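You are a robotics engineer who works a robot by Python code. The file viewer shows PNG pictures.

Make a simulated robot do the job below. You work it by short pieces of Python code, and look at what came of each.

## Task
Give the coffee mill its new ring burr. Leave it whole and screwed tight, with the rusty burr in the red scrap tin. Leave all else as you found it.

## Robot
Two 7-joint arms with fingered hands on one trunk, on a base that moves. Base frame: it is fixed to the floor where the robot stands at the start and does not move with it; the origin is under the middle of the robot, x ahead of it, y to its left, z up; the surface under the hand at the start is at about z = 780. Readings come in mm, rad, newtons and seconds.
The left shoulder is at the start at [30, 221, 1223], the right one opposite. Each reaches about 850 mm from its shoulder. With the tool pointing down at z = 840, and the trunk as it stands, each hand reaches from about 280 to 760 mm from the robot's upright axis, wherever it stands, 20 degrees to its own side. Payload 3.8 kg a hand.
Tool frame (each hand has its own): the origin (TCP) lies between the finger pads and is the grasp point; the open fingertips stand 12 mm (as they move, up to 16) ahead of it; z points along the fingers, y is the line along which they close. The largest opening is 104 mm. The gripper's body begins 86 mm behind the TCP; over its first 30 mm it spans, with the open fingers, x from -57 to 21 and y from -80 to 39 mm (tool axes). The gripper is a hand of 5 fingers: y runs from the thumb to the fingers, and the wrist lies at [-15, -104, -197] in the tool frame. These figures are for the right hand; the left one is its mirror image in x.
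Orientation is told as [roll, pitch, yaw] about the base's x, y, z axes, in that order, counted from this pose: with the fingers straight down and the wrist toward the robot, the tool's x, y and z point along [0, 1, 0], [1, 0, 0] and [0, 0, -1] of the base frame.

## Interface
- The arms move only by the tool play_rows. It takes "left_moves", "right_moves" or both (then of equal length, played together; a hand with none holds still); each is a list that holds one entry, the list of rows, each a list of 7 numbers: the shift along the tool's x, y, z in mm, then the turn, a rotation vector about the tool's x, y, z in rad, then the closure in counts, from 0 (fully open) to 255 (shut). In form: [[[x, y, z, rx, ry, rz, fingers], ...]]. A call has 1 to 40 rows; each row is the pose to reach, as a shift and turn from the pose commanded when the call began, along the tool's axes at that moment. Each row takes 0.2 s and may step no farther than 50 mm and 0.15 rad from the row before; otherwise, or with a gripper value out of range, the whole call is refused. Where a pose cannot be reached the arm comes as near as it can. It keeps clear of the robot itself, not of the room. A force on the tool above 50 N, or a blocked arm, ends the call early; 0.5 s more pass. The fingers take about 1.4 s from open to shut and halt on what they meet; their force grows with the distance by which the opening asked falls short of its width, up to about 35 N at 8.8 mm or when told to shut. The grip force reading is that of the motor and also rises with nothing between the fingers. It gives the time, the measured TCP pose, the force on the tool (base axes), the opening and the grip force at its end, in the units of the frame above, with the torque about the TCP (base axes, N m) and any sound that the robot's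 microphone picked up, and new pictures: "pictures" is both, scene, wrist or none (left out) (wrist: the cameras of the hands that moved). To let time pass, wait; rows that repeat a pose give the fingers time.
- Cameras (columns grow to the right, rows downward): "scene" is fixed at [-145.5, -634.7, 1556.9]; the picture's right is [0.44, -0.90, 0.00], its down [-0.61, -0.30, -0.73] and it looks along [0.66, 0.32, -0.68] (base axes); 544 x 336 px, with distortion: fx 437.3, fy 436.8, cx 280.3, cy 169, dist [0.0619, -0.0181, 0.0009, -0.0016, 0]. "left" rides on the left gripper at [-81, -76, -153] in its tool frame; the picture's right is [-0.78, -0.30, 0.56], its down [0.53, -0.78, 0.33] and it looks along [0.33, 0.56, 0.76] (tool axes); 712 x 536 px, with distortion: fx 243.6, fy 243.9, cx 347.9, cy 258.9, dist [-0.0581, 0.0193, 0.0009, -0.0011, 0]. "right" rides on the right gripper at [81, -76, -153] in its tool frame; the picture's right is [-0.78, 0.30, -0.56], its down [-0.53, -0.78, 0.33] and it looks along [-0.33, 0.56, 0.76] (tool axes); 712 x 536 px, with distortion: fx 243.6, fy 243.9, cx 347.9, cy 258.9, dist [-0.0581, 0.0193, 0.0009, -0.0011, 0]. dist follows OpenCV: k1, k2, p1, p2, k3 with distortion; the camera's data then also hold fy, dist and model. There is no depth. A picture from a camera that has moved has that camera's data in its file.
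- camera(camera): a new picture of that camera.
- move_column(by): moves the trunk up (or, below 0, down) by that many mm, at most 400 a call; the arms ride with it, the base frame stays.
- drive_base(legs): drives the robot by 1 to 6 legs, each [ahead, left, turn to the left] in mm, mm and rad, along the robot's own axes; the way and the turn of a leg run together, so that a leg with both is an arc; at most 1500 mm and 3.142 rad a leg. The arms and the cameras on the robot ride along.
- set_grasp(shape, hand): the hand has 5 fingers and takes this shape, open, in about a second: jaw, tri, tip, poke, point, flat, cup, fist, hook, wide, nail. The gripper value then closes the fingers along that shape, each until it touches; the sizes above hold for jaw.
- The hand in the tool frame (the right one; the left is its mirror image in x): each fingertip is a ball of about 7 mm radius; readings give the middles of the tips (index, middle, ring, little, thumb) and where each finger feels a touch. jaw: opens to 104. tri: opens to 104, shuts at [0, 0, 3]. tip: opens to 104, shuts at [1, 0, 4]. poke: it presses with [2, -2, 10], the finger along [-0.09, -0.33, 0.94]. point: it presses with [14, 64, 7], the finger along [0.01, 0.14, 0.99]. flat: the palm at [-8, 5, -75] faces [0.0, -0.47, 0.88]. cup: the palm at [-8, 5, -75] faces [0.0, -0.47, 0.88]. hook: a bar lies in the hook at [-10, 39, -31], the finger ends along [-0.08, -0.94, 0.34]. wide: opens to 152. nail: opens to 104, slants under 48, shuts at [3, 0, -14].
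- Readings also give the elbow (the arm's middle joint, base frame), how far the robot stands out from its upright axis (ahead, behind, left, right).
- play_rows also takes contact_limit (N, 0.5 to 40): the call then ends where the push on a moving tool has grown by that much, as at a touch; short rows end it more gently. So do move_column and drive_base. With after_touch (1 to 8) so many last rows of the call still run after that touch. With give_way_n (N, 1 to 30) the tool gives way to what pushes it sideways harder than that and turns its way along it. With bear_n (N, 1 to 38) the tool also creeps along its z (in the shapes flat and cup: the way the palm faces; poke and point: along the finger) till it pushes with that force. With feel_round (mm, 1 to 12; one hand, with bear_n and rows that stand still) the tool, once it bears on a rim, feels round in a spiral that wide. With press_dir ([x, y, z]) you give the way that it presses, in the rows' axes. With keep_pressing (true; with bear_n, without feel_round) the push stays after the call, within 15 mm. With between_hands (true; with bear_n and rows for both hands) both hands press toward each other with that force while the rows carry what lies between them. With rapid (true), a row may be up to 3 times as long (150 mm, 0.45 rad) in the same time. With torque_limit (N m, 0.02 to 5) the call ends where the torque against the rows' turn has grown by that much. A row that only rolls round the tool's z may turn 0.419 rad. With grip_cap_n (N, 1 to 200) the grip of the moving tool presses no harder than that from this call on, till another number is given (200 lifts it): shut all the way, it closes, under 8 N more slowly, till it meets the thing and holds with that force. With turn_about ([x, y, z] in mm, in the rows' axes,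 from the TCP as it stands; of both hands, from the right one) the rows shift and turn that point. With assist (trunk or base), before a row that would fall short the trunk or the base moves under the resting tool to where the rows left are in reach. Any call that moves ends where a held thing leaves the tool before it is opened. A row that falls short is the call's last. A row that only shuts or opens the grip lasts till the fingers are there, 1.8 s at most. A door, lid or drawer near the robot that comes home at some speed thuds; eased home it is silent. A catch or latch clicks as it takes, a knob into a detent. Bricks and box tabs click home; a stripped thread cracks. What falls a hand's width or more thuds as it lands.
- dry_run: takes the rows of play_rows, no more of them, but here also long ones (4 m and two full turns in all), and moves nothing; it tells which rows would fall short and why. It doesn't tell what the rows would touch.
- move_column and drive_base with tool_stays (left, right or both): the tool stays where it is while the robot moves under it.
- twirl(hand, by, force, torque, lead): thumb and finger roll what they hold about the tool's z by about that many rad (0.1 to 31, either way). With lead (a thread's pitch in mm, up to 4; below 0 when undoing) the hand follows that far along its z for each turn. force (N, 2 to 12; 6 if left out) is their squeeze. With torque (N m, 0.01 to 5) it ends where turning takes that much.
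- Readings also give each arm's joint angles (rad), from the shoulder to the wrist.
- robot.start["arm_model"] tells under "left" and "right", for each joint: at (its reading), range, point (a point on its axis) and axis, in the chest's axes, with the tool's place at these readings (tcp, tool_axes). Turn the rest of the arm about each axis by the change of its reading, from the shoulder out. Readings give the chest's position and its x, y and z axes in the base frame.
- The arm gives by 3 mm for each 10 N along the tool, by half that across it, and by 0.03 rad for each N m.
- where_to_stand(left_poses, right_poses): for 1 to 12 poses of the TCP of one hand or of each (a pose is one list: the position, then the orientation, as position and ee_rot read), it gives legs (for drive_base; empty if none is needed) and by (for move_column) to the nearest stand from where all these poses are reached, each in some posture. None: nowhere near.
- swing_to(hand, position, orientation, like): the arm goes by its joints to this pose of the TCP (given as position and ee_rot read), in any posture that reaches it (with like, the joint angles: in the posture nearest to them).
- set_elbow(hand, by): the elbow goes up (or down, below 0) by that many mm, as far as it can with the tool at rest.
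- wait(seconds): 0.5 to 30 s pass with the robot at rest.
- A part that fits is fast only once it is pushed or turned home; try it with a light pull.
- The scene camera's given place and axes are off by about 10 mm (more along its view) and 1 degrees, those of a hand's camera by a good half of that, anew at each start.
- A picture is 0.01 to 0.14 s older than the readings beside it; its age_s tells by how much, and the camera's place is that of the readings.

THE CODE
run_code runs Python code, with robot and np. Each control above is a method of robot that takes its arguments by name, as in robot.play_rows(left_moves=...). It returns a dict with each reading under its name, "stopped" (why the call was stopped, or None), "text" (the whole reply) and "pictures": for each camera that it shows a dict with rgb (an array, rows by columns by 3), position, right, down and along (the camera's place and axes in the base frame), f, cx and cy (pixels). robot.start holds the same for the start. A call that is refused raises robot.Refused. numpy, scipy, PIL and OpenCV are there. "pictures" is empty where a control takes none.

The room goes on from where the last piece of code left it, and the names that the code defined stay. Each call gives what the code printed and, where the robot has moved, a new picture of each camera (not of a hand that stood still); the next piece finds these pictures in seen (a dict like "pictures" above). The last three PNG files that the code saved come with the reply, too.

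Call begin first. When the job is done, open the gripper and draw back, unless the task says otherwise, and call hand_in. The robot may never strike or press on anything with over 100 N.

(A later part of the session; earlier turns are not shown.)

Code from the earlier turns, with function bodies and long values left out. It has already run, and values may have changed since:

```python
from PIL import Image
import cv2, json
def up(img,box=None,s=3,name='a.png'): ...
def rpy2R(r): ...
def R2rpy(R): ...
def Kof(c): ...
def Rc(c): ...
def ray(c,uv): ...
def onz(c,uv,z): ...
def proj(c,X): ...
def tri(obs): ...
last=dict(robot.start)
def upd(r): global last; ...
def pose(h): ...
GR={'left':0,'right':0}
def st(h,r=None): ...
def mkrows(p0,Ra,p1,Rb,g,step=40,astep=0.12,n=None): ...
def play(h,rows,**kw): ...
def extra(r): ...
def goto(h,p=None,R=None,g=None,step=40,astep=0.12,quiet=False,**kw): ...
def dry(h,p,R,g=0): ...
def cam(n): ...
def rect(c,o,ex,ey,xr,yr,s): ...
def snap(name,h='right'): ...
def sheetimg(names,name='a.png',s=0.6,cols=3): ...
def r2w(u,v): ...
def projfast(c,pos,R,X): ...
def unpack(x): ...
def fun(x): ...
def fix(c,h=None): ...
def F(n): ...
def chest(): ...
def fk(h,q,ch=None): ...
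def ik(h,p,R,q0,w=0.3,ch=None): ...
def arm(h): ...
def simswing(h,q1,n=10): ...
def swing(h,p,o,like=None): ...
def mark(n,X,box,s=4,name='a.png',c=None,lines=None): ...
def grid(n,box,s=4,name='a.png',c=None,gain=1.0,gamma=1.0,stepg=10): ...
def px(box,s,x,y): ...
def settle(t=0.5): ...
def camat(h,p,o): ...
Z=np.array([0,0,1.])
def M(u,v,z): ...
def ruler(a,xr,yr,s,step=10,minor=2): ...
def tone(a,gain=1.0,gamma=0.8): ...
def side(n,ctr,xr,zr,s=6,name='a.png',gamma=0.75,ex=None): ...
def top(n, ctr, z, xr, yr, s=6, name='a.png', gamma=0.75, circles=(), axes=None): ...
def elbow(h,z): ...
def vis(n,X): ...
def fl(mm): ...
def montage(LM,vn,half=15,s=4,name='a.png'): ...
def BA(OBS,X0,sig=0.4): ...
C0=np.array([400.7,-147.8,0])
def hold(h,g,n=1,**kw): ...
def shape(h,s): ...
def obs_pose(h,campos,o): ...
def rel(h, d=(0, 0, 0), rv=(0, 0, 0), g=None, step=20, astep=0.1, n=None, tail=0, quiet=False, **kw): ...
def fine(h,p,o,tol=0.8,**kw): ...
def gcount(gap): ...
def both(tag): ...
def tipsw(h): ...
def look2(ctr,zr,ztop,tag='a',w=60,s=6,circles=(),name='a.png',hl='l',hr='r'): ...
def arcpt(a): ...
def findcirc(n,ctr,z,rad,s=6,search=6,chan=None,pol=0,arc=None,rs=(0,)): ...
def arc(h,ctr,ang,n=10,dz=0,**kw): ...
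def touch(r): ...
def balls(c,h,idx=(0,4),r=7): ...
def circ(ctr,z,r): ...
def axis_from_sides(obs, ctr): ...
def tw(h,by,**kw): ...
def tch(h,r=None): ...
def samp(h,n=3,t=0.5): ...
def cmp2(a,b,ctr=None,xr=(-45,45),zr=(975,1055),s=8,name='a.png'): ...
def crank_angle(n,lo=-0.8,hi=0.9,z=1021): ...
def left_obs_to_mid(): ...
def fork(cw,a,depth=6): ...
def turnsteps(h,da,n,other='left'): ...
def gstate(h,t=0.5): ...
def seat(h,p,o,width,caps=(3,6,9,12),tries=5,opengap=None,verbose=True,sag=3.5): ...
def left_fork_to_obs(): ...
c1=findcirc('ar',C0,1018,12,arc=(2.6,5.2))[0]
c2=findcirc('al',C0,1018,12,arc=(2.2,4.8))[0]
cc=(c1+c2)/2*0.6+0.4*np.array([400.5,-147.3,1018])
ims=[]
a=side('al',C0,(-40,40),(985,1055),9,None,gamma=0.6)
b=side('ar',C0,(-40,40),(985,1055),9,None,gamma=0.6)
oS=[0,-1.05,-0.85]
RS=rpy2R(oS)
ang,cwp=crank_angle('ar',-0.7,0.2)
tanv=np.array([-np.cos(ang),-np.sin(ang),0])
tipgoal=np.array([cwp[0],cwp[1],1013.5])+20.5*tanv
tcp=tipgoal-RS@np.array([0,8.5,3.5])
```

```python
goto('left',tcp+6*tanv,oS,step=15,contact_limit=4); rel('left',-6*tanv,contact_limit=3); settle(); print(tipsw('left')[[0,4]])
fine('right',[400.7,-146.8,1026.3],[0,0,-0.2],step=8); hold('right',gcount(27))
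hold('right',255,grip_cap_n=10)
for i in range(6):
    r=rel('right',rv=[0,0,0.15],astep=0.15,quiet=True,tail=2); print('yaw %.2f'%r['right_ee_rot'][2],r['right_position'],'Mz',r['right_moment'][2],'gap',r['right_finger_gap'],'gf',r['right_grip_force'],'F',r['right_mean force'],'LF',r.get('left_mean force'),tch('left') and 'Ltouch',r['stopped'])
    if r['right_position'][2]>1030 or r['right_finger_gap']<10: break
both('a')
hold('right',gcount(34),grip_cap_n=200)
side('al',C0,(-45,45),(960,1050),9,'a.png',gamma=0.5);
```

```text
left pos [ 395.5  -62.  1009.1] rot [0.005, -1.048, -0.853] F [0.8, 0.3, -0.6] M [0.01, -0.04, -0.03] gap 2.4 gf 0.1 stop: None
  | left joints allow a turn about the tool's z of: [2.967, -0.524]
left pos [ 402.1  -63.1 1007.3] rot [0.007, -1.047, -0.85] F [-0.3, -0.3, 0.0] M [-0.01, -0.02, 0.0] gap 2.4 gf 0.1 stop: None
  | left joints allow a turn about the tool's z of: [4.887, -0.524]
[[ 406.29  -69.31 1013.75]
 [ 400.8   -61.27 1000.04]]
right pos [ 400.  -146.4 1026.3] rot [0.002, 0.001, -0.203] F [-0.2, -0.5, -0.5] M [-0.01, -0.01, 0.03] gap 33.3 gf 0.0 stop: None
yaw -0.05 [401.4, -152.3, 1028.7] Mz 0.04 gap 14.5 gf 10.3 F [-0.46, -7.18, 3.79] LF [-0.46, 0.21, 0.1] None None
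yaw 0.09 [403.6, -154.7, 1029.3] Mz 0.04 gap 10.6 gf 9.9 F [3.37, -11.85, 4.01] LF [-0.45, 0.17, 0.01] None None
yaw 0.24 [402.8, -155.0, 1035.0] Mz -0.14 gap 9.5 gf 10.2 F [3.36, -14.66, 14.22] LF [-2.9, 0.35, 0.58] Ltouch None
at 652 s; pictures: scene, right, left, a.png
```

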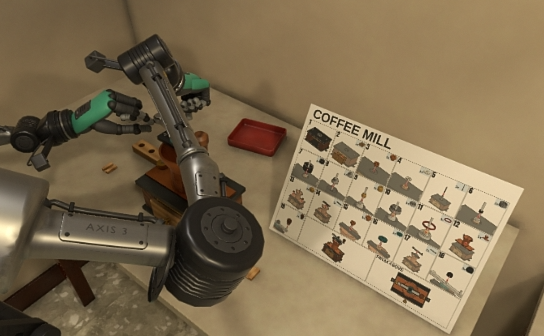

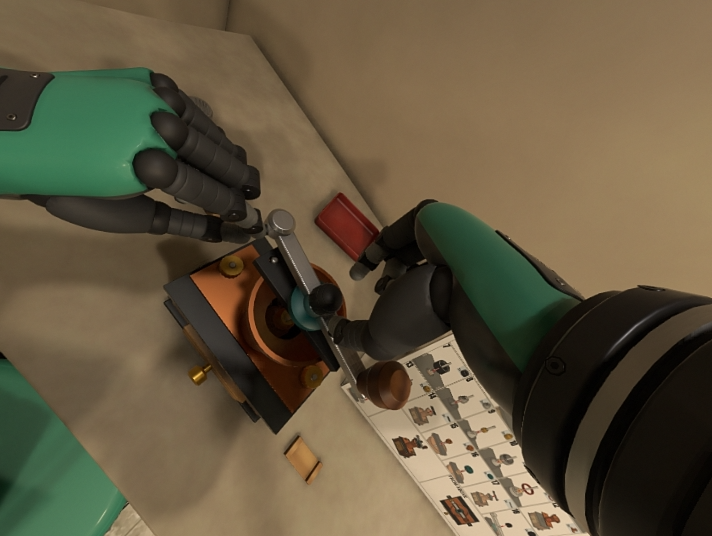

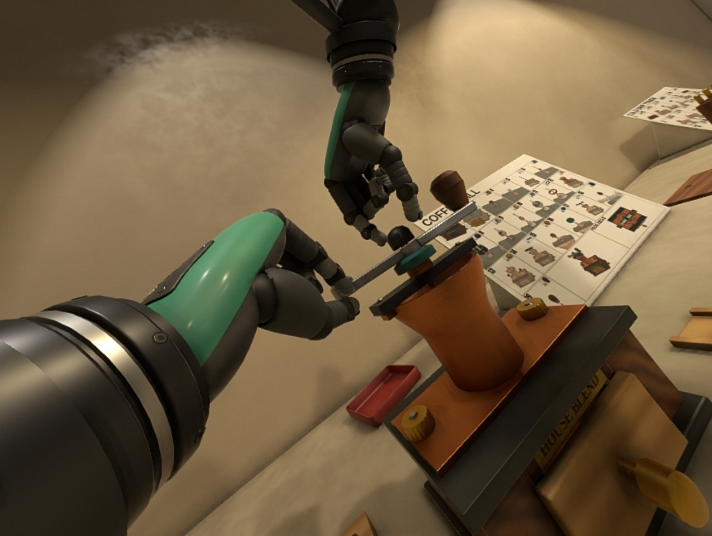

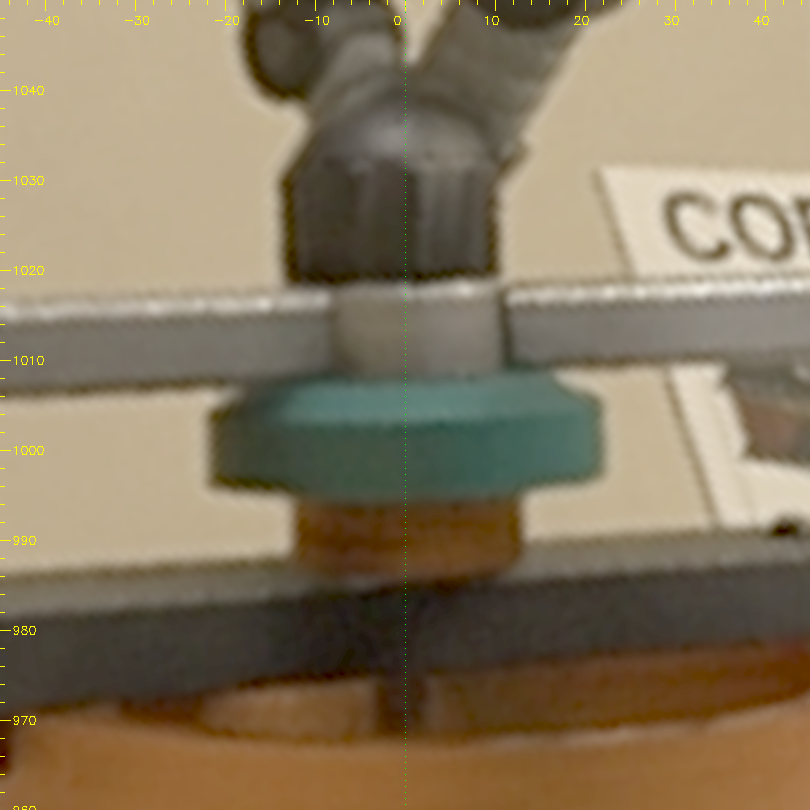

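```python
settle(); st('right')
fine('right',[400.7,-146,1042],[0,0,0.4],step=8); fine('right',[400.7,-146,1027.5],[0,0,0.4],step=8); hold('right',gcount(30))
def strip(n=3):
    acc=[]
    for k in range(n):
        snap('t1','left'); c=F('t1'); d=C0[:2]-c['position'][:2]; d/=np.linalg.norm(d)
        acc.append(rect(c,C0,np.array([d[1],-d[0],0]),Z,(-17,17),(962,1042),7).astype(float))
    return tone(np.mean(acc,0),1.15,0.55)
ims=[strip()]
for i in range(5):
    r=upd(robot.twirl(hand='right',by=-0.3,force=11)); print([l for l in r['text'].split('\n') if l.startswith(('fingers r','strokes','stopped'))],r['right_position'],r['left_ft_force'],tch('left')); GR['right']=gcount(last['right_finger_gap'])
    ims.append(strip())
Image.fromarray(np.hstack(ims)).save('a.png')
```

```text
right pos [ 407.8 -155.3 1041.6] rot [-0.009, -0.021, 0.239] F [1.0, 0.1, 0.1] M [-0.01, -0.01, -0.01] gap 32.0 gf 0.0 stop: None
right pos [ 397.5 -143.3 1036. ] rot [0.009, 0.007, 0.402] F [0.2, 0.5, 0.0] M [0.01, -0.01, 0.02] gap 32.1 gf 0.0 stop: None
right pos [ 400.7 -145.3 1027.4] rot [-0.001, 0.0, 0.402] F [0.3, -0.4, 0.1] M [0.02, -0.02, 0.03] gap 32.1 gf 0.0 stop: None
['fingers rolled: -1.71', 'strokes: 1'] [400.8, -145.2, 1027.5] [0.9, 0.2, -1.3] None
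['fingers rolled: 0.0', 'strokes: 0', 'stopped: thumb and finger are shut, and hold nothing between them'] [401.7, -145.3, 1027.7] [-0.6, -0.3, -0.6] None
['fingers rolled: -1.99', 'strokes: 1'] [401.5, -145.4, 1027.6] [0.3, 0.3, 0.1] None
['fingers rolled: -0.401', 'strokes: 1'] [399.4, -145.2, 1028.2] [0.1, -0.6, 0.0] None
['fingers rolled: -0.087', 'strokes: 2', 'stopped: it turns too hard, or the strokes slip, at about 0.06 N m'] [399.5, -145.2, 1028.7] [-0.2, 0.3, -0.2] None
at 681 s; pictures: scene, right, a.png
```

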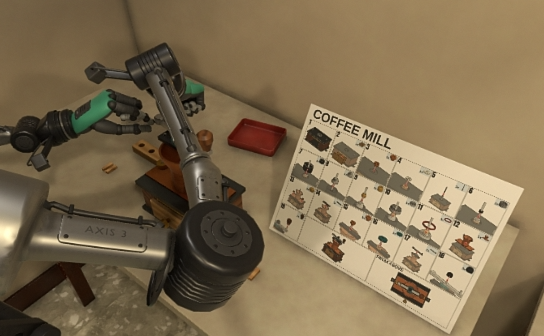

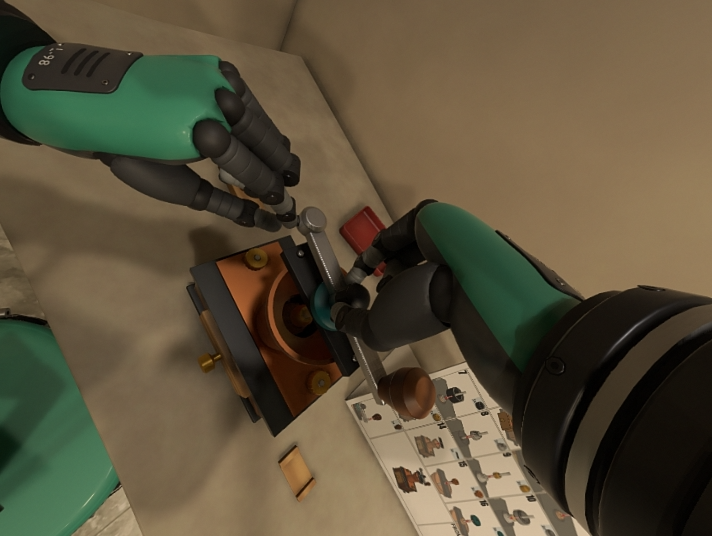

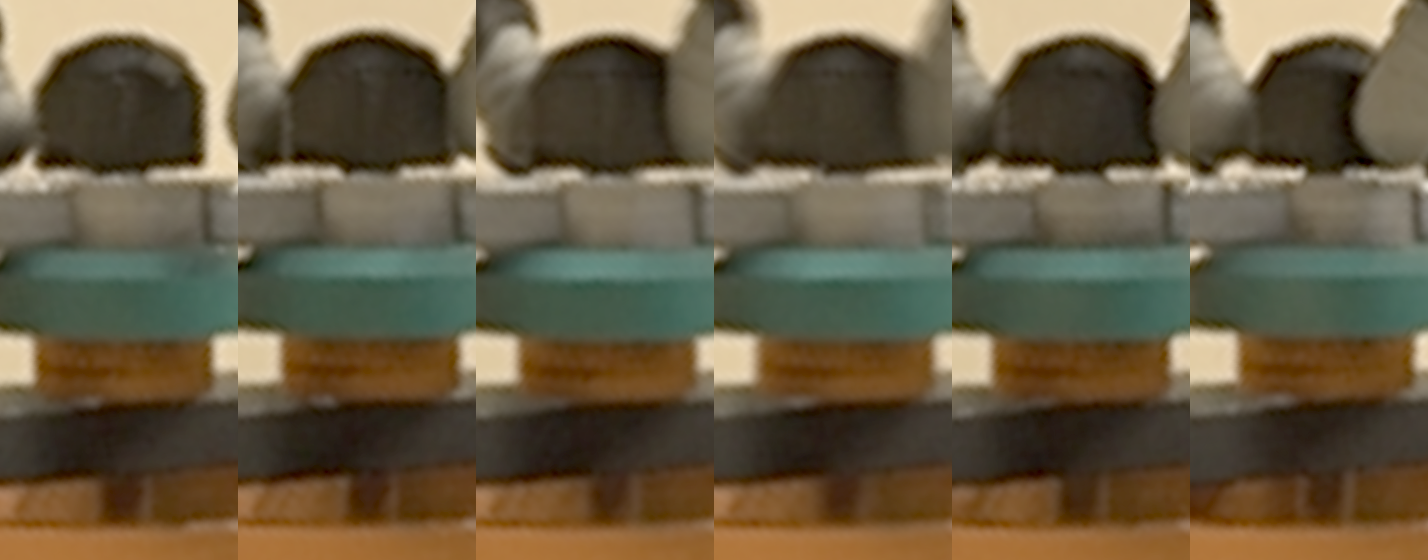

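```python
rel('left',12*tanv,quiet=True)
hold('right',gcount(36),grip_cap_n=200); settle()
fine('right',[400.5,-146.3,1026],[0,0,0.1],step=8); hold('right',gcount(27))
hold('right',255,grip_cap_n=7); s=gstate('right'); print(s)
ims=[]
def strip(n=1,zr=(962,1052)):
    snap('t1','left'); return side('t1',C0,(-22,22),zr,6,None,gamma=0.55)
ims.append(strip())
if np.linalg.norm(s['F'])<2.5:
  for i in range(5):
    r=rel('right',[0,0,2.5],quiet=True,tail=2); print(r['right_position'],'gap',r['right_finger_gap'],'gf',r['right_grip_force'],'F',r['right_mean force'],r['stopped']); extra(r)
    ims.append(strip())
    if r['right_mean force'][2]<-8 or r['right_finger_gap']<8: break
Image.fromarray(np.hstack(ims)).save('a.png')
```

```text
right pos [ 400.1 -146.2 1025.5] rot [0.0, 0.0, 0.096] F [-0.1, 0.0, 0.1] M [0.0, 0.02, 0.0] gap 36.2 gf 0.0 stop: None
{'gap': 14.4, 'gf': 7.3, 'F': array([0.15, 6.29, 4.51]), 'nt': 2, 'p': array([ 400.4, -142.3, 1028.2]), 'T': [[-2.3, 9.3, 8.0], [1.0, -8.0, 2.0]], 'd': 20.6}
at 689 s; pictures: scene, right, left, a.png
```

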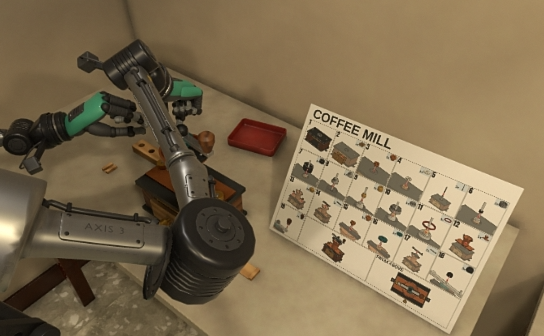

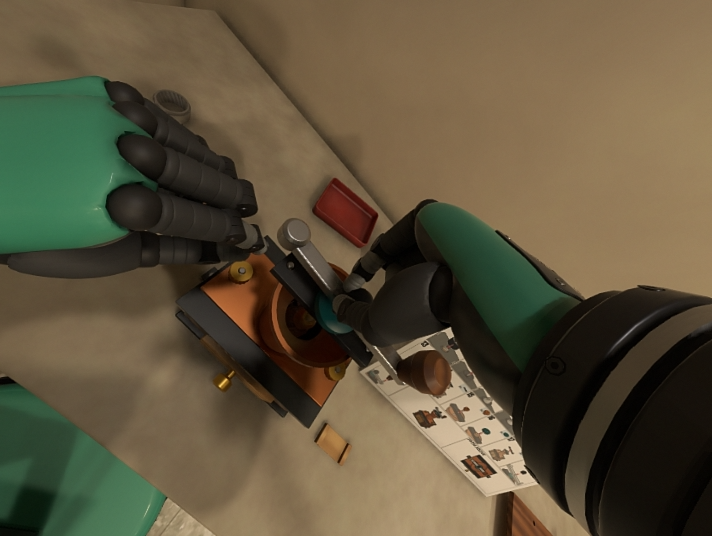

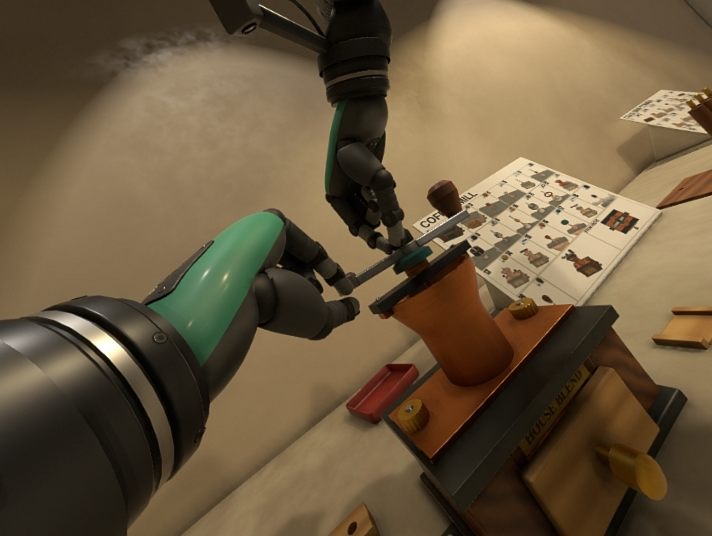

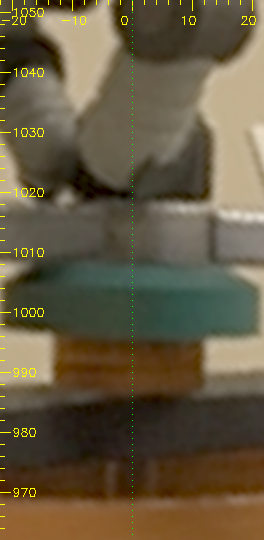

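```python
hold('right',gcount(40),grip_cap_n=200); rel('right',[0,0,50],quiet=True); shape('right','tri'); hold('right',gcount(36))
goto('right',[400.5,-147.5,1060],[0,0,-0.15],quiet=True); settle(); both('a')
c1=findcirc('ar',C0,1018,12,arc=(2.6,5.2))[0]; print(c1)
fine('right',[400.5,-147.5,1028.5],[0,0,-0.15],step=10); hold('right',gcount(27))
ims=[strip(zr=(1000,1052))]
for cap in [3,5,8,12]:
    hold('right',255,grip_cap_n=cap); s=gstate('right'); print(cap,s); ims.append(strip(zr=(1000,1052)))
    if np.linalg.norm(s['F'])>5: break
s=gstate('right',1.5); print(s); ims.append(strip(zr=(1000,1052)))
Image.fromarray(np.hstack(ims)).save('a.png')
```

```text
[ 399.95 -149.3  1018.  ]
right pos [ 400.8 -148.2 1028.6] rot [-0.004, -0.006, -0.15] F [-0.8, 0.2, -1.3] M [-0.01, -0.02, -0.04] gap 35.6 gf 0.1 stop: None
3 {'gap': 18.4, 'gf': 3.0, 'F': array([ 0.93, -0.75, -0.23]), 'nt': 3, 'p': array([ 400.9, -148.2, 1028.6]), 'T': [[5.7, 10.2, 3.6], [-6.0, 11.7, 3.7], [0.3, -11.8, 3.0]], 'd': 34.0}
5 {'gap': 17.5, 'gf': 3.6, 'F': array([-0.03,  0.1 ,  0.45]), 'nt': 3, 'p': array([ 400.8, -148.2, 1028.7]), 'T': [[6.3, 9.9, 4.3], [-5.3, 12.2, 3.7], [-0.6, -12.4, 2.7]], 'd': 34.0}
8 {'gap': 16.2, 'gf': 5.2, 'F': array([ 0.5 , -0.58,  0.47]), 'nt': 3, 'p': array([ 400.8, -148.2, 1028.7]), 'T': [[7.2, 9.4, 3.9], [-5.8, 12.9, 4.0], [-0.3, -11.7, 3.0]], 'd': 32.099999999999994}
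12 {'gap': 17.3, 'gf': 8.2, 'F': array([-0.45, -0.58, -0.08]), 'nt': 3, 'p': array([ 400.7, -148.3, 1028.4]), 'T': [[7.5, 10.2, 3.6], [-7.5, 11.7, 2.5], [0.5, -10.8, 3.4]], 'd': 32.099999999999994}
{'gap': 17.3, 'gf': 8.4, 'F': array([-0.14, -0.12, -0.01]), 'nt': 3, 'p': array([ 400.8, -148.3, 1028.4]), 'T': [[6.8, 10.2, 3.7], [-6.3, 12.5, 3.5], [0.0, -10.7, 3.6]], 'd': 32.099999999999994}
at 707 s; pictures: scene, right, a.png
```

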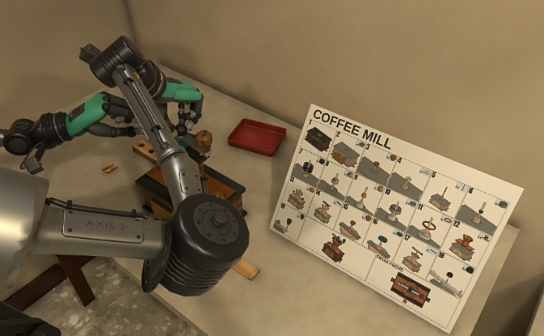

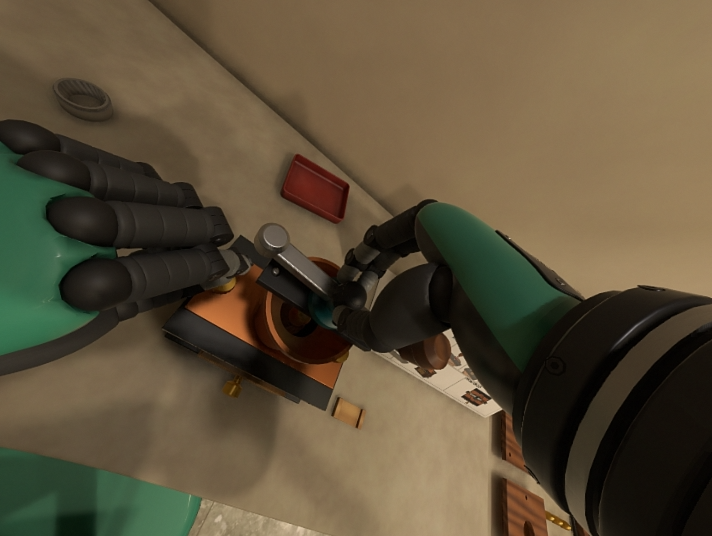

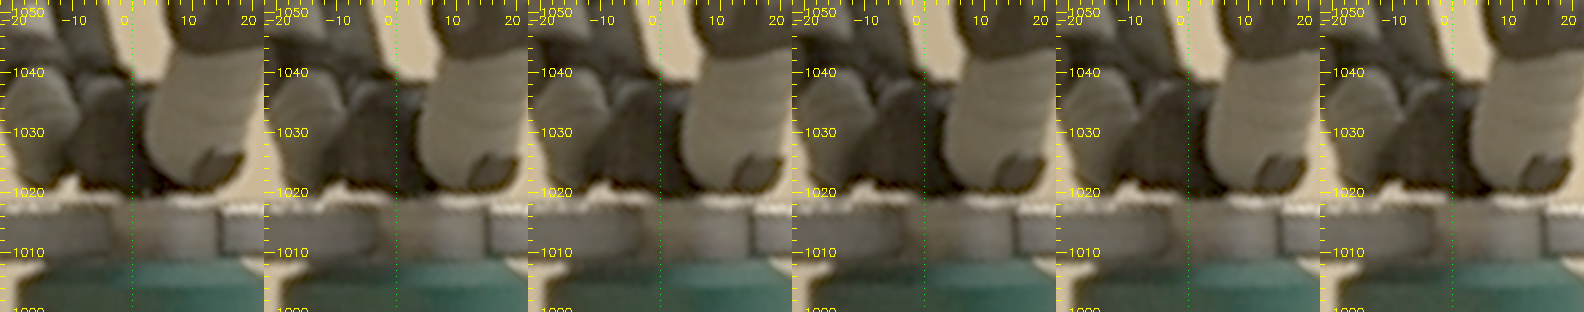

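```python
rel('left',-11*tanv,quiet=True,contact_limit=3)
hold('right',255,grip_cap_n=16); print(gstate('right'))
def tturn(h,da,n,zlim=None):
    for i in range(n):
        r=rel(h,rv=[0,0,da],astep=0.15,quiet=True,tail=2); o='left' if h=='right' else 'right'
        print('yaw %.2f'%r[h+'_ee_rot'][2],r[h+'_position'],'Mz',r[h+'_moment'][2],'gap',r[h+'_finger_gap'],'gf',r[h+'_grip_force'],'F',r.get(h+'_mean force'),'oF',r.get(o+'_mean force'),r['stopped'] or '')
        ls=[l for l in r['text'].split('\n') if not l.startswith(('time_s','left','right','trunk travel','robot x','stands out','chest'))]
        if ls: print(ls)
        if np.linalg.norm(r.get(h+'_mean force') or [0])>10 or r['stopped'] or abs(r[h+'_moment'][2])>0.6: break
snap('t2'); tturn('right',0.12,9); snap('t3')
Image.fromarray(np.hstack([grid(n,(315,260,385,330),7,None,gamma=0.45) for n in ('t2','t3')]+[np.pad(strip(zr=(980,1052)),((0,58),(0,0),(0,0)))[:490]])).save('a.png')
```

```text
{'gap': 12.7, 'gf': 16.4, 'F': array([0.02, 0.75, 2.92]), 'nt': 3, 'p': array([ 401.2, -148.7, 1029. ]), 'T': [[7.4, 10.2, 2.7], [-5.5, 12.7, 10.8], [0.7, -11.1, 2.4]], 'd': 23.1}
yaw -0.03 [401.3, -149.8, 1028.8] Mz -0.02 gap 12.6 gf 11.0 F [0.31, 0.22, 2.05] oF [0.01, 0.23, -0.25] 
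yaw 0.09 [400.8, -147.7, 1029.6] Mz 0.01 gap 11.5 gf 11.1 F [-0.24, 0.01, 1.21] oF [-0.08, -0.07, -0.09] 
yaw 0.21 [401.1, -147.9, 1029.7] Mz -0.03 gap 9.0 gf 11.1 F [-0.25, 0.08, 0.99] oF [0.0, 0.26, 0.05] 
yaw 0.33 [401.0, -148.0, 1029.4] Mz 0.02 gap 9.1 gf 11.1 F [-0.71, 0.23, 0.65] oF [0.5, -0.24, -0.13] 
yaw 0.45 [401.4, -148.3, 1028.9] Mz -0.01 gap 9.1 gf 13.6 F [-0.88, 0.85, 1.15] oF [-0.26, 0.08, 0.04] 
yaw 0.57 [401.0, -148.2, 1028.8] Mz -0.02 gap 8.6 gf 11.0 F [-0.02, 0.57, 0.81] oF [-0.21, 0.37, 0.01] 
yaw 0.69 [398.4, -141.7, 1030.3] Mz 0.07 gap 7.5 gf 16.6 F [-2.42, 3.88, 2.4] oF [-0.34, 0.2, 0.2] 
yaw 0.81 [404.3, -144.9, 1030.2] Mz -0.05 gap 3.7 gf 15.9 F [7.7, 5.35, 3.4] oF [0.02, -0.18, -0.19] 
yaw 0.93 [404.4, -144.4, 1030.5] Mz -0.02 gap 0.0 gf 16.2 F [7.17, 5.78, 2.77] oF [0.03, 0.13, 0.04]
at 719 s; pictures: scene, right, left, a.png
```

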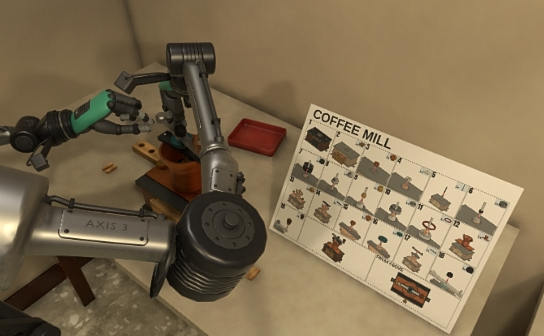

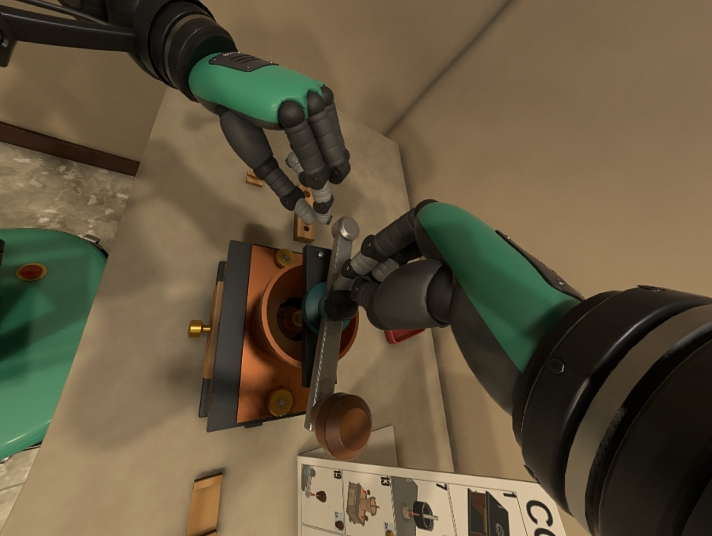

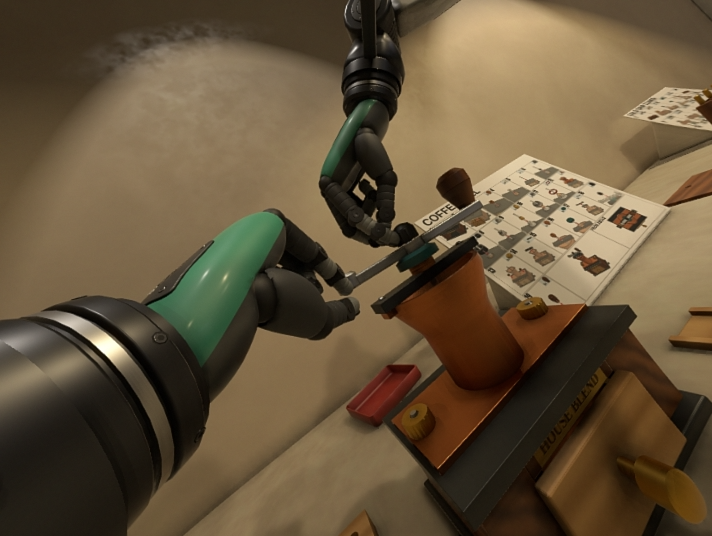

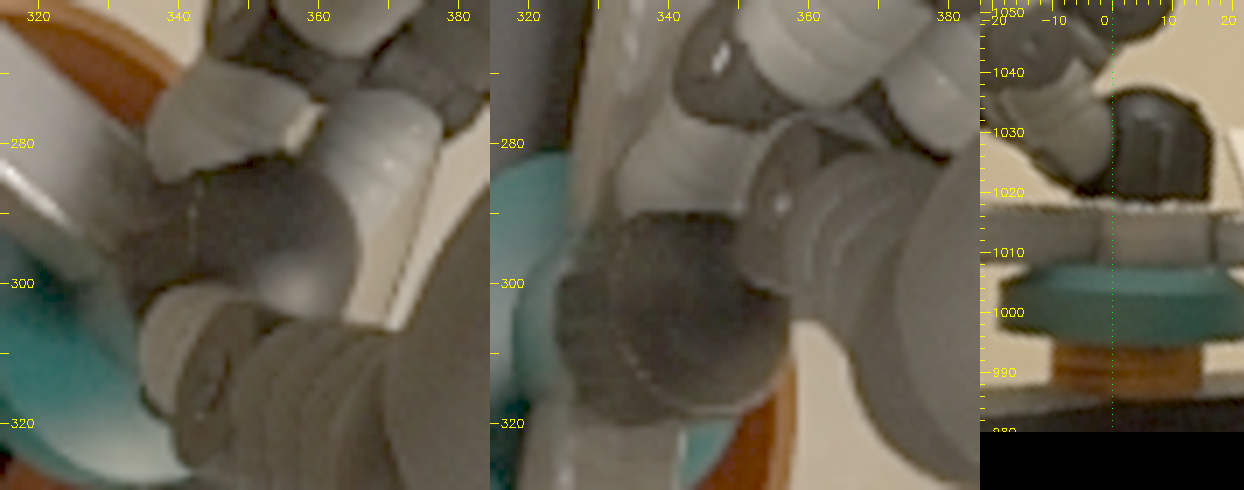

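```python
hold('right',gcount(42),grip_cap_n=200); rel('right',[0,0,25],quiet=True)
goto('right',[400.5,-147.5,1056],[0,0,-0.15],quiet=True); settle(); both('a')
c1=findcirc('ar',C0,1018,12,arc=(2.6,5.2))[0]; print(c1, crank_angle('ar',-0.8,0.1))
def seat3(h,p,o,width,caps=(3,6,10),tries=3,og=None,dmin=None,Fmax=2.0):
    og=og or width+12; dmin=dmin or width+6
    for k in range(tries):
        hold(h,gcount(og),grip_cap_n=200)
        goto(h,p,o,quiet=True,step=8,astep=0.14); settle(); p0,Ra=pose(h); d=np.array(p)-p0
        if np.linalg.norm(d)>1.2: rel(h,d*0.7,quiet=True)
        hold(h,gcount(width+2.5)); ok=True
        for c in caps:
            hold(h,255,grip_cap_n=c); s=gstate(h)
            good=s['nt']>=2 and s['d']>dmin and np.linalg.norm(s['F'])<Fmax
            print('  try',k,'cap',c,'gap',s['gap'],'gf',s['gf'],'d %.1f'%s['d'],'F',s['F'],'nt',s['nt'],s['p'],'ok' if good else 'BAD')
            if not good: ok=False; break
        if ok: return True
    hold(h,gcount(og),grip_cap_n=200); return False
pc=np.array([(400.5+c1[0])/2,(-147.5+c1[1])/2,1028.3])
if seat3('right',pc,[0,0,-0.15],24.5):
    snap('t2'); tturn('right',0.12,9); snap('t3'); print(gstate('right'),crank_angle('t3',-0.8,0.1))
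    Image.fromarray(np.hstack([grid(n,(315,260,385,330),7,None,gamma=0.45) for n in ('t2','t3')]+[np.pad(strip(zr=(980,1052)),((0,58),(0,0),(0,0)))[:490]])).save('a.png')
```

```text
[ 398.45 -150.05 1018.  ] (np.float64(-0.32891603504284134), array([ 423.29,  -81.61, 1021.  ]))
  try 0 cap 3 gap 16.0 gf 3.1 d 33.4 F [-0.51 -0.11  0.2 ] nt 3 [ 399.  -149.  1029.3] ok
  try 0 cap 6 gap 15.8 gf 4.1 d 33.4 F [-0.13  0.25  0.07] nt 3 [ 399.  -149.  1029.4] ok
  try 0 cap 10 gap 15.5 gf 7.1 d 32.0 F [-0.68 -0.36 -0.24] nt 3 [ 399.  -149.1 1029.3] ok
yaw -0.03 [399.3, -148.6, 1029.7] Mz -0.02 gap 15.4 gf 7.4 F [-0.01, 0.73, -0.29] oF [-0.03, -0.09, 0.12] 
yaw 0.09 [400.8, -148.0, 1029.4] Mz -0.02 gap 15.2 gf 7.3 F [-0.04, 0.34, 0.05] oF [-0.22, 0.16, 0.09] 
yaw 0.21 [400.5, -148.0, 1029.3] Mz -0.01 gap 15.2 gf 7.2 F [0.01, 0.7, 0.36] oF [-0.07, 0.58, 0.45] 
yaw 0.33 [400.6, -147.6, 1029.1] Mz -0.03 gap 15.2 gf 7.1 F [-0.36, 0.22, 0.54] oF [-0.18, -0.12, -0.18] 
yaw 0.45 [399.5, -148.2, 1028.8] Mz -0.02 gap 15.2 gf 7.1 F [-0.23, 0.07, 1.34] oF [-0.04, 0.15, 0.0] 
yaw 0.57 [400.1, -146.2, 1030.1] Mz -0.01 gap 13.6 gf 10.3 F [-0.91, 2.07, 2.06] oF [0.25, 0.01, 0.29] 
yaw 0.69 [400.0, -146.6, 1029.7] Mz -0.03 gap 13.7 gf 10.0 F [-1.47, 2.34, 1.78] oF [-0.2, -0.02, -0.12] 
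yaw 0.81 [396.5, -145.9, 1031.1] Mz -0.03 gap 12.5 gf 10.2 F [-2.92, 2.96, 3.88] oF [-0.19, -0.05, 0.1] 
yaw 0.94 [397.7, -144.8, 1037.4] Mz 0.0 gap 12.4 gf 9.8 F [-3.59, 3.33, 12.22] oF [-0.34, 0.24, -0.25] 
{'gap': 10.4, 'gf': 10.2, 'F': array([-1.69,  6.15,  8.48]), 'nt': 2, 'p': array([ 398. , -143.3, 1033.7]), 'T': [[-7.1, 9.3, 10.2], [2.6, -0.9, 3.2]], 'd': 7.5} (np.float64(-0.7635257631289522), array([ 455.5 ,  -90.55, 1021.  ]))
at 742 s; pictures: scene, right, a.png
```

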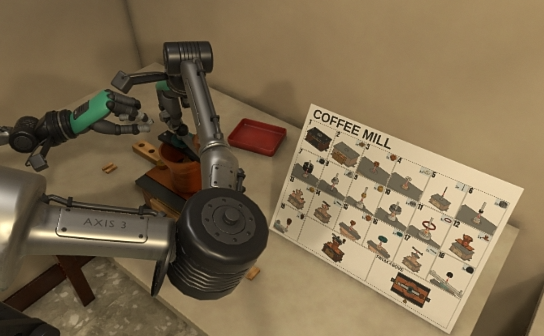

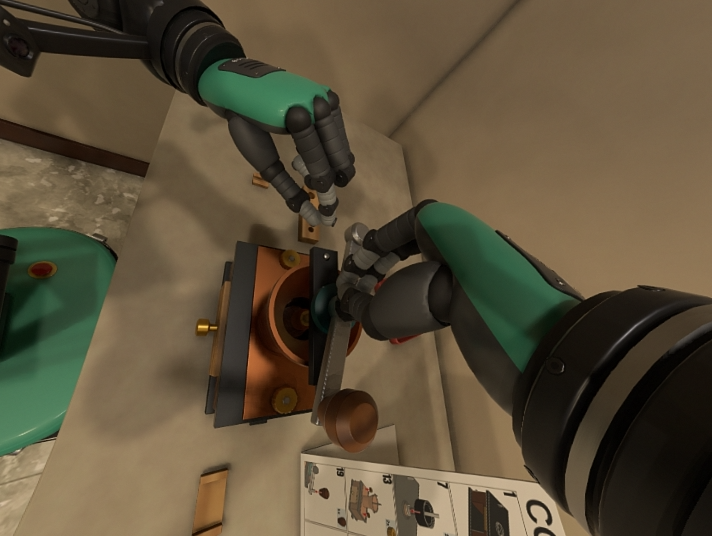

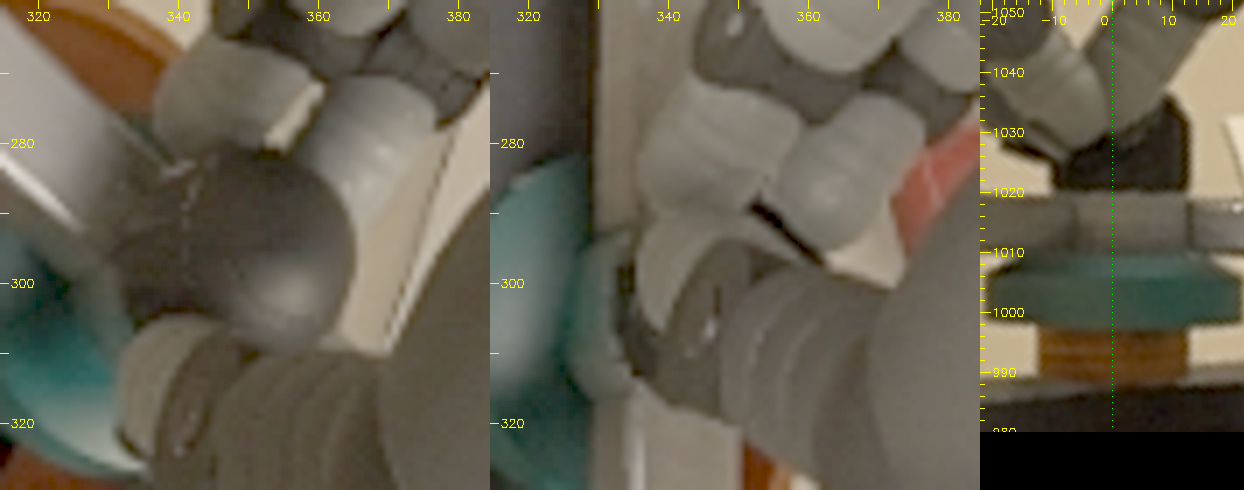

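```python
hold('right',gcount(42),grip_cap_n=200); rel('right',[0,0,22],quiet=True); rel('left',10*tanv,quiet=True)
goto('right',[400.5,-147.5,1056],[0,0,-0.3],quiet=True); settle(); both('a')
c1=findcirc('ar',C0,1018,12,arc=(2.6,5.2))[0]; print(c1, crank_angle('ar',-0.7,0.1))
pc=np.array([(400.5+c1[0])/2,(-147.5+c1[1])/2,1027.5])
if seat3('right',pc,[0,0,-0.3],24.5,caps=(3,6,9)):
  ims=[strip()]
  for i in range(5):
    r=rel('right',[0,0,2.5],quiet=True,tail=2); print(r['right_position'],'gap',r['right_finger_gap'],'gf',r['right_grip_force'],'F',r['right_mean force'],r['stopped']); print([l for l in r['text'].split('\n') if not l.startswith(('time_s','left','right','trunk travel','robot x','stands out','chest'))])
    ims.append(strip())
    if r['right_mean force'][2]<-9 or r['right_finger_gap']<8: break
  Image.fromarray(np.hstack(ims)).save('a.png')
```

```text
[ 400.2  -147.55 1018.  ] (np.float64(-0.3542168828120312), array([ 425.46,  -80.84, 1021.  ]))
  try 0 cap 3 gap 17.2 gf 3.7 d 32.9 F [0.   0.02 0.27] nt 3 [ 400.7 -147.6 1027.7] ok
  try 0 cap 6 gap 19.1 gf 5.9 d 31.9 F [0.36 0.07 0.36] nt 3 [ 400.8 -147.6 1027.3] ok
  try 0 cap 9 gap 18.4 gf 9.0 d 31.6 F [ 0.5   0.51 -0.14] nt 3 [ 400.8 -147.5 1027.3] ok
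[401.3, -146.2, 1028.0] gap 18.4 gf 9.6 F [-0.3, 0.1, -1.87] None
[]
[401.7, -146.8, 1030.9] gap 18.2 gf 9.0 F [0.21, 0.05, -2.45] None
[]
[399.6, -147.4, 1035.4] gap 17.2 gf 9.1 F [0.13, 0.62, -2.61] None
[]
[401.6, -147.2, 1036.8] gap 17.6 gf 8.9 F [-0.51, 0.1, -2.29] None
[]
[401.2, -146.1, 1040.0] gap 19.0 gf 9.4 F [-0.13, 0.02, -2.43] None
[]
at 762 s; pictures: scene, right, left, a.png
```

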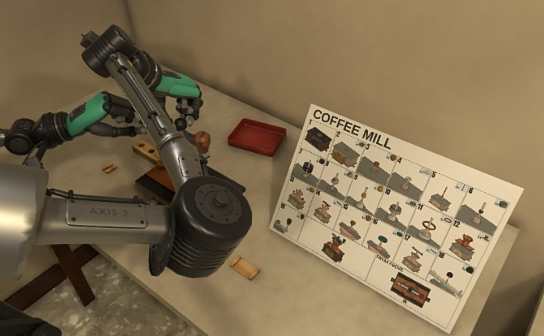

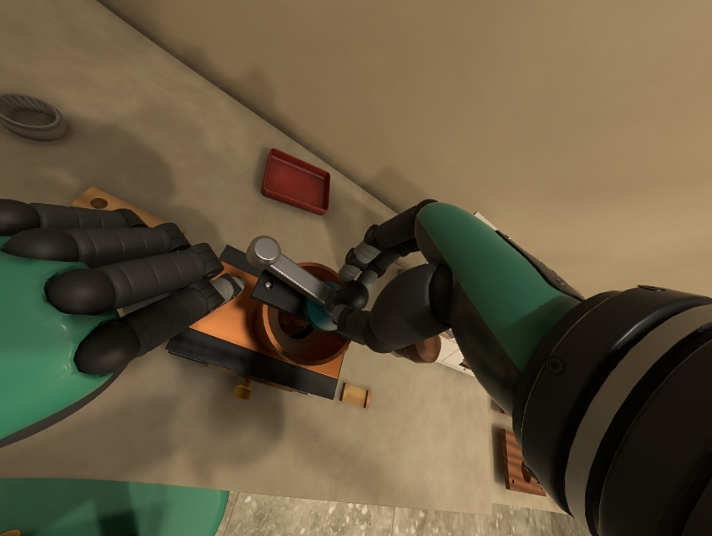

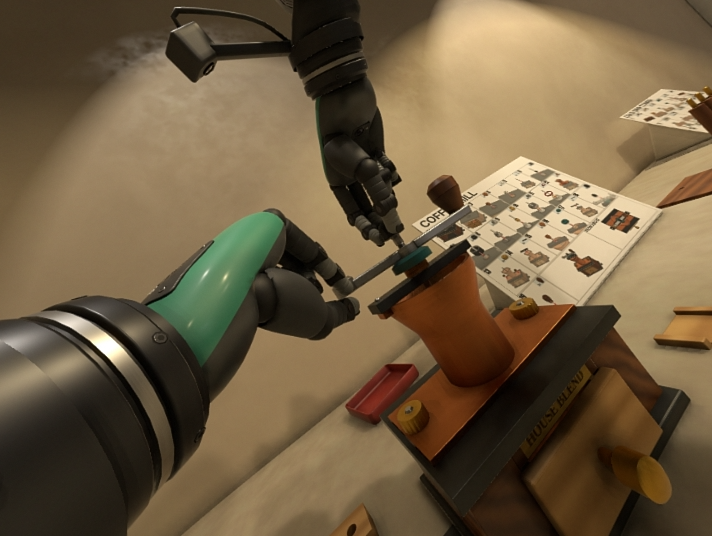

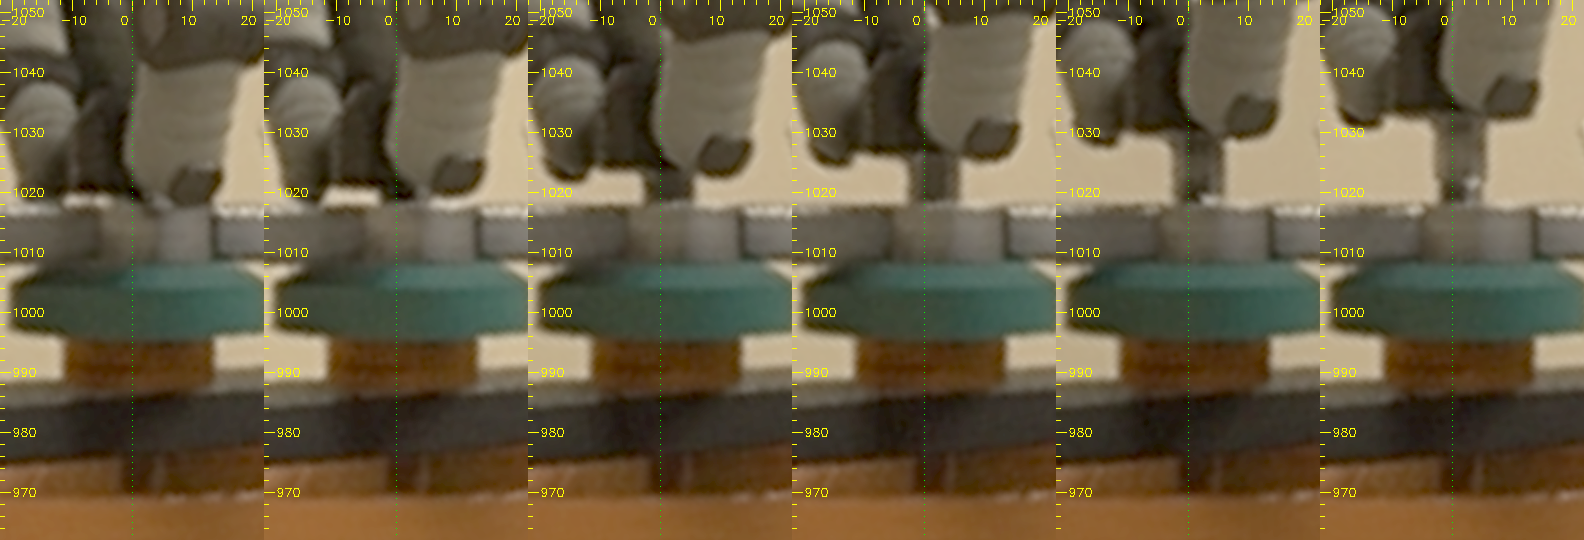

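```python
both('a')
a=side('al',C0,(-16,16),(1008,1040),16,None,gamma=0.6); b=cv2.resize(grid('ar',(305,275,365,335),8,None,gamma=0.5),(512,512)); Image.fromarray(np.hstack([a,b])).save('a.png')
for i in range(6):
    r=rel('right',[0,0,-2.2],quiet=True,tail=2); print(r['right_position'],'F',r['right_mean force'],r['stopped'])
    if r['right_mean force'][2]>0: break
Image.fromarray(strip()).save('b.png')
```

```text
[401.3, -146.2, 1037.5] F [0.25, -0.16, -2.43] None
[401.5, -146.5, 1037.4] F [-0.08, -0.05, -0.41] None
[400.7, -147.1, 1036.4] F [-0.07, -0.3, 2.57] None
at 765 s; pictures: scene, right, a.png, b.png
```

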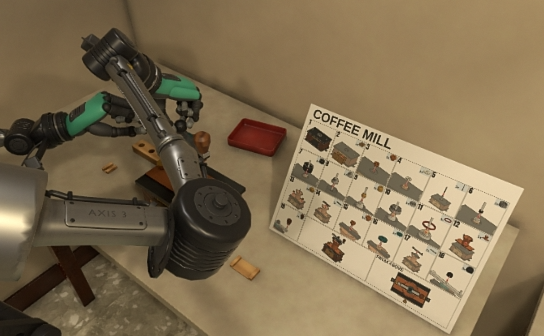

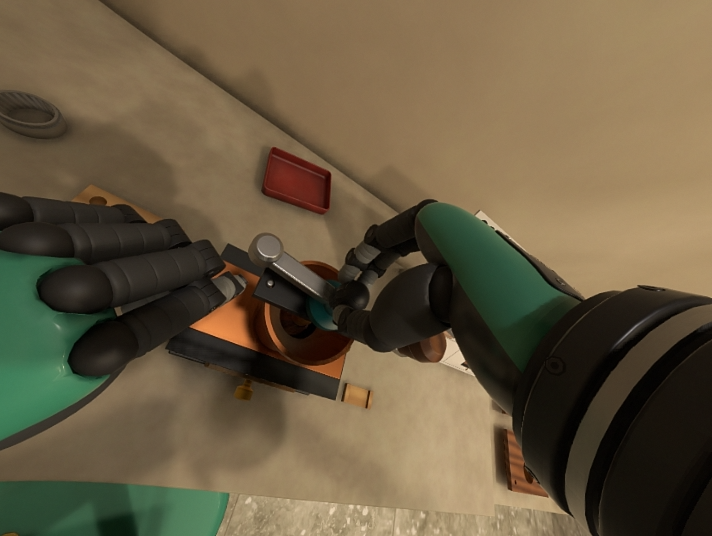

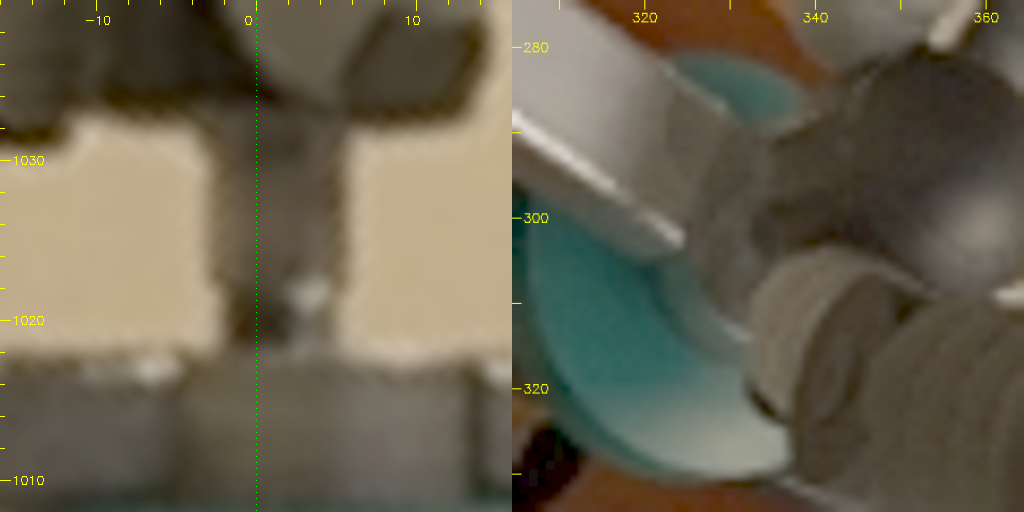

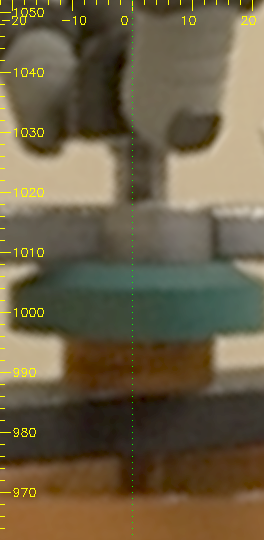

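```python
rel('right',[0,0,0.8],quiet=True)
def z_now(): return last['right_position'][2]
for da in [0.1,0.1,0.1,-0.1,-0.1,-0.1,-0.1,-0.1,-0.1]:
    r=rel('right',rv=[0,0,da],quiet=True,tail=2); print('yaw %.2f'%r['right_ee_rot'][2],r['right_position'],'F',r['right_mean force'],r['right_finger_gap'])
    if r['right_mean force'][2]<-1.7: break
for i in range(6):
    r=rel('right',[0,0,-1.8],quiet=True,tail=2); print(r['right_position'],'F',r['right_mean force'],r['stopped'])
    if r['right_mean force'][2]>-0.3: break
Image.fromarray(strip()).save('b.png')
```

```text
yaw -0.20 [400.7, -147.4, 1033.7] F [-0.33, 0.73, -2.34] 18.1
[401.1, -147.6, 1033.4] F [-0.66, 0.11, -2.24] None
[400.8, -146.5, 1030.2] F [0.33, -0.05, -2.03] None
[401.0, -147.1, 1028.2] F [0.37, 0.64, -1.84] None
[401.7, -146.6, 1027.6] F [-0.35, 0.77, -0.07] None
at 769 s; pictures: scene, right, b.png
```

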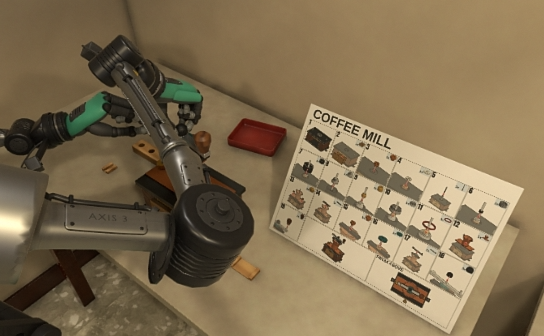

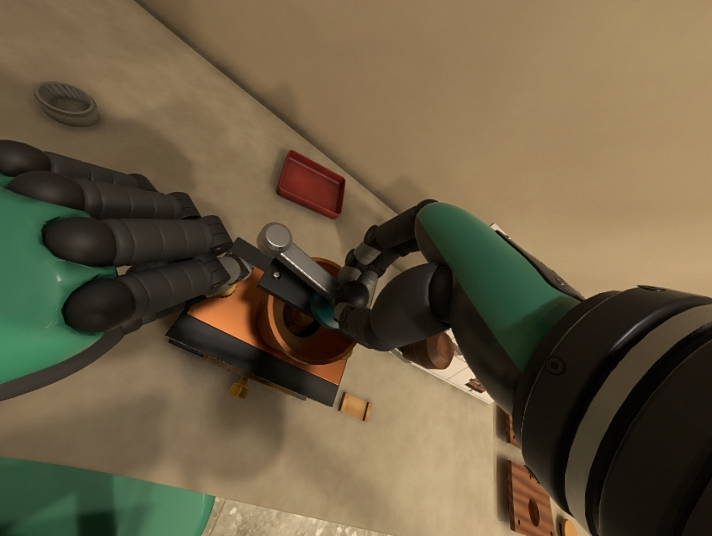

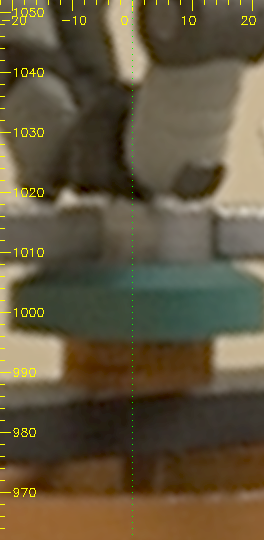

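```python
both('a'); ang,cwp=crank_angle('ar',-0.6,0.0); print(ang,cwp)
tanv=np.array([-np.cos(ang),-np.sin(ang),0]); tipgoal=np.array([cwp[0],cwp[1],1013.5])+18.5*tanv; tcp=tipgoal-RS@np.array([0,8.5,3.5])
goto('left',tcp,oS,step=10,contact_limit=3)
pc=np.array([400.8,-147.2,1029.8])
for k in range(3):
    if not seat3('right',pc,[0,0,-0.3],24.5,caps=(4,8),og=36): break
    tturn('right',0.11,5)
    hold('right',gcount(36),grip_cap_n=200)
snap('t3'); print(crank_angle('t3',-0.6,0.0))
Image.fromarray(strip()).save('b.png')
```

```text
-0.3621274739376131 [ 425.87  -81.36 1021.  ]
left pos [ 403.4  -68.6 1005.8] rot [-0.002, -1.048, -0.845] F [-0.2, 0.1, 0.5] M [0.0, 0.01, 0.0] gap 3.4 gf 0.0 stop: None
  | left joints allow a turn about the tool's z of: [2.967, -0.524]
  try 0 cap 4 gap 5.7 gf 4.4 d 24.8 F [ 1.13 -0.06  2.97] nt 3 [ 401.9 -147.3 1030.3] BAD
  try 1 cap 4 gap 13.6 gf 4.1 d 26.8 F [ 0.33 -0.51  1.84] nt 3 [ 400.5 -146.6 1029.4] BAD
  try 2 cap 4 gap 15.1 gf 3.8 d 28.2 F [ 0.04 -0.02  3.05] nt 3 [ 400.5 -146.5 1030.5] BAD
(np.float64(-0.36813053419240654), array([ 427.87,  -77.36, 1021.  ]))
at 790 s; pictures: scene, right, left, b.png
```

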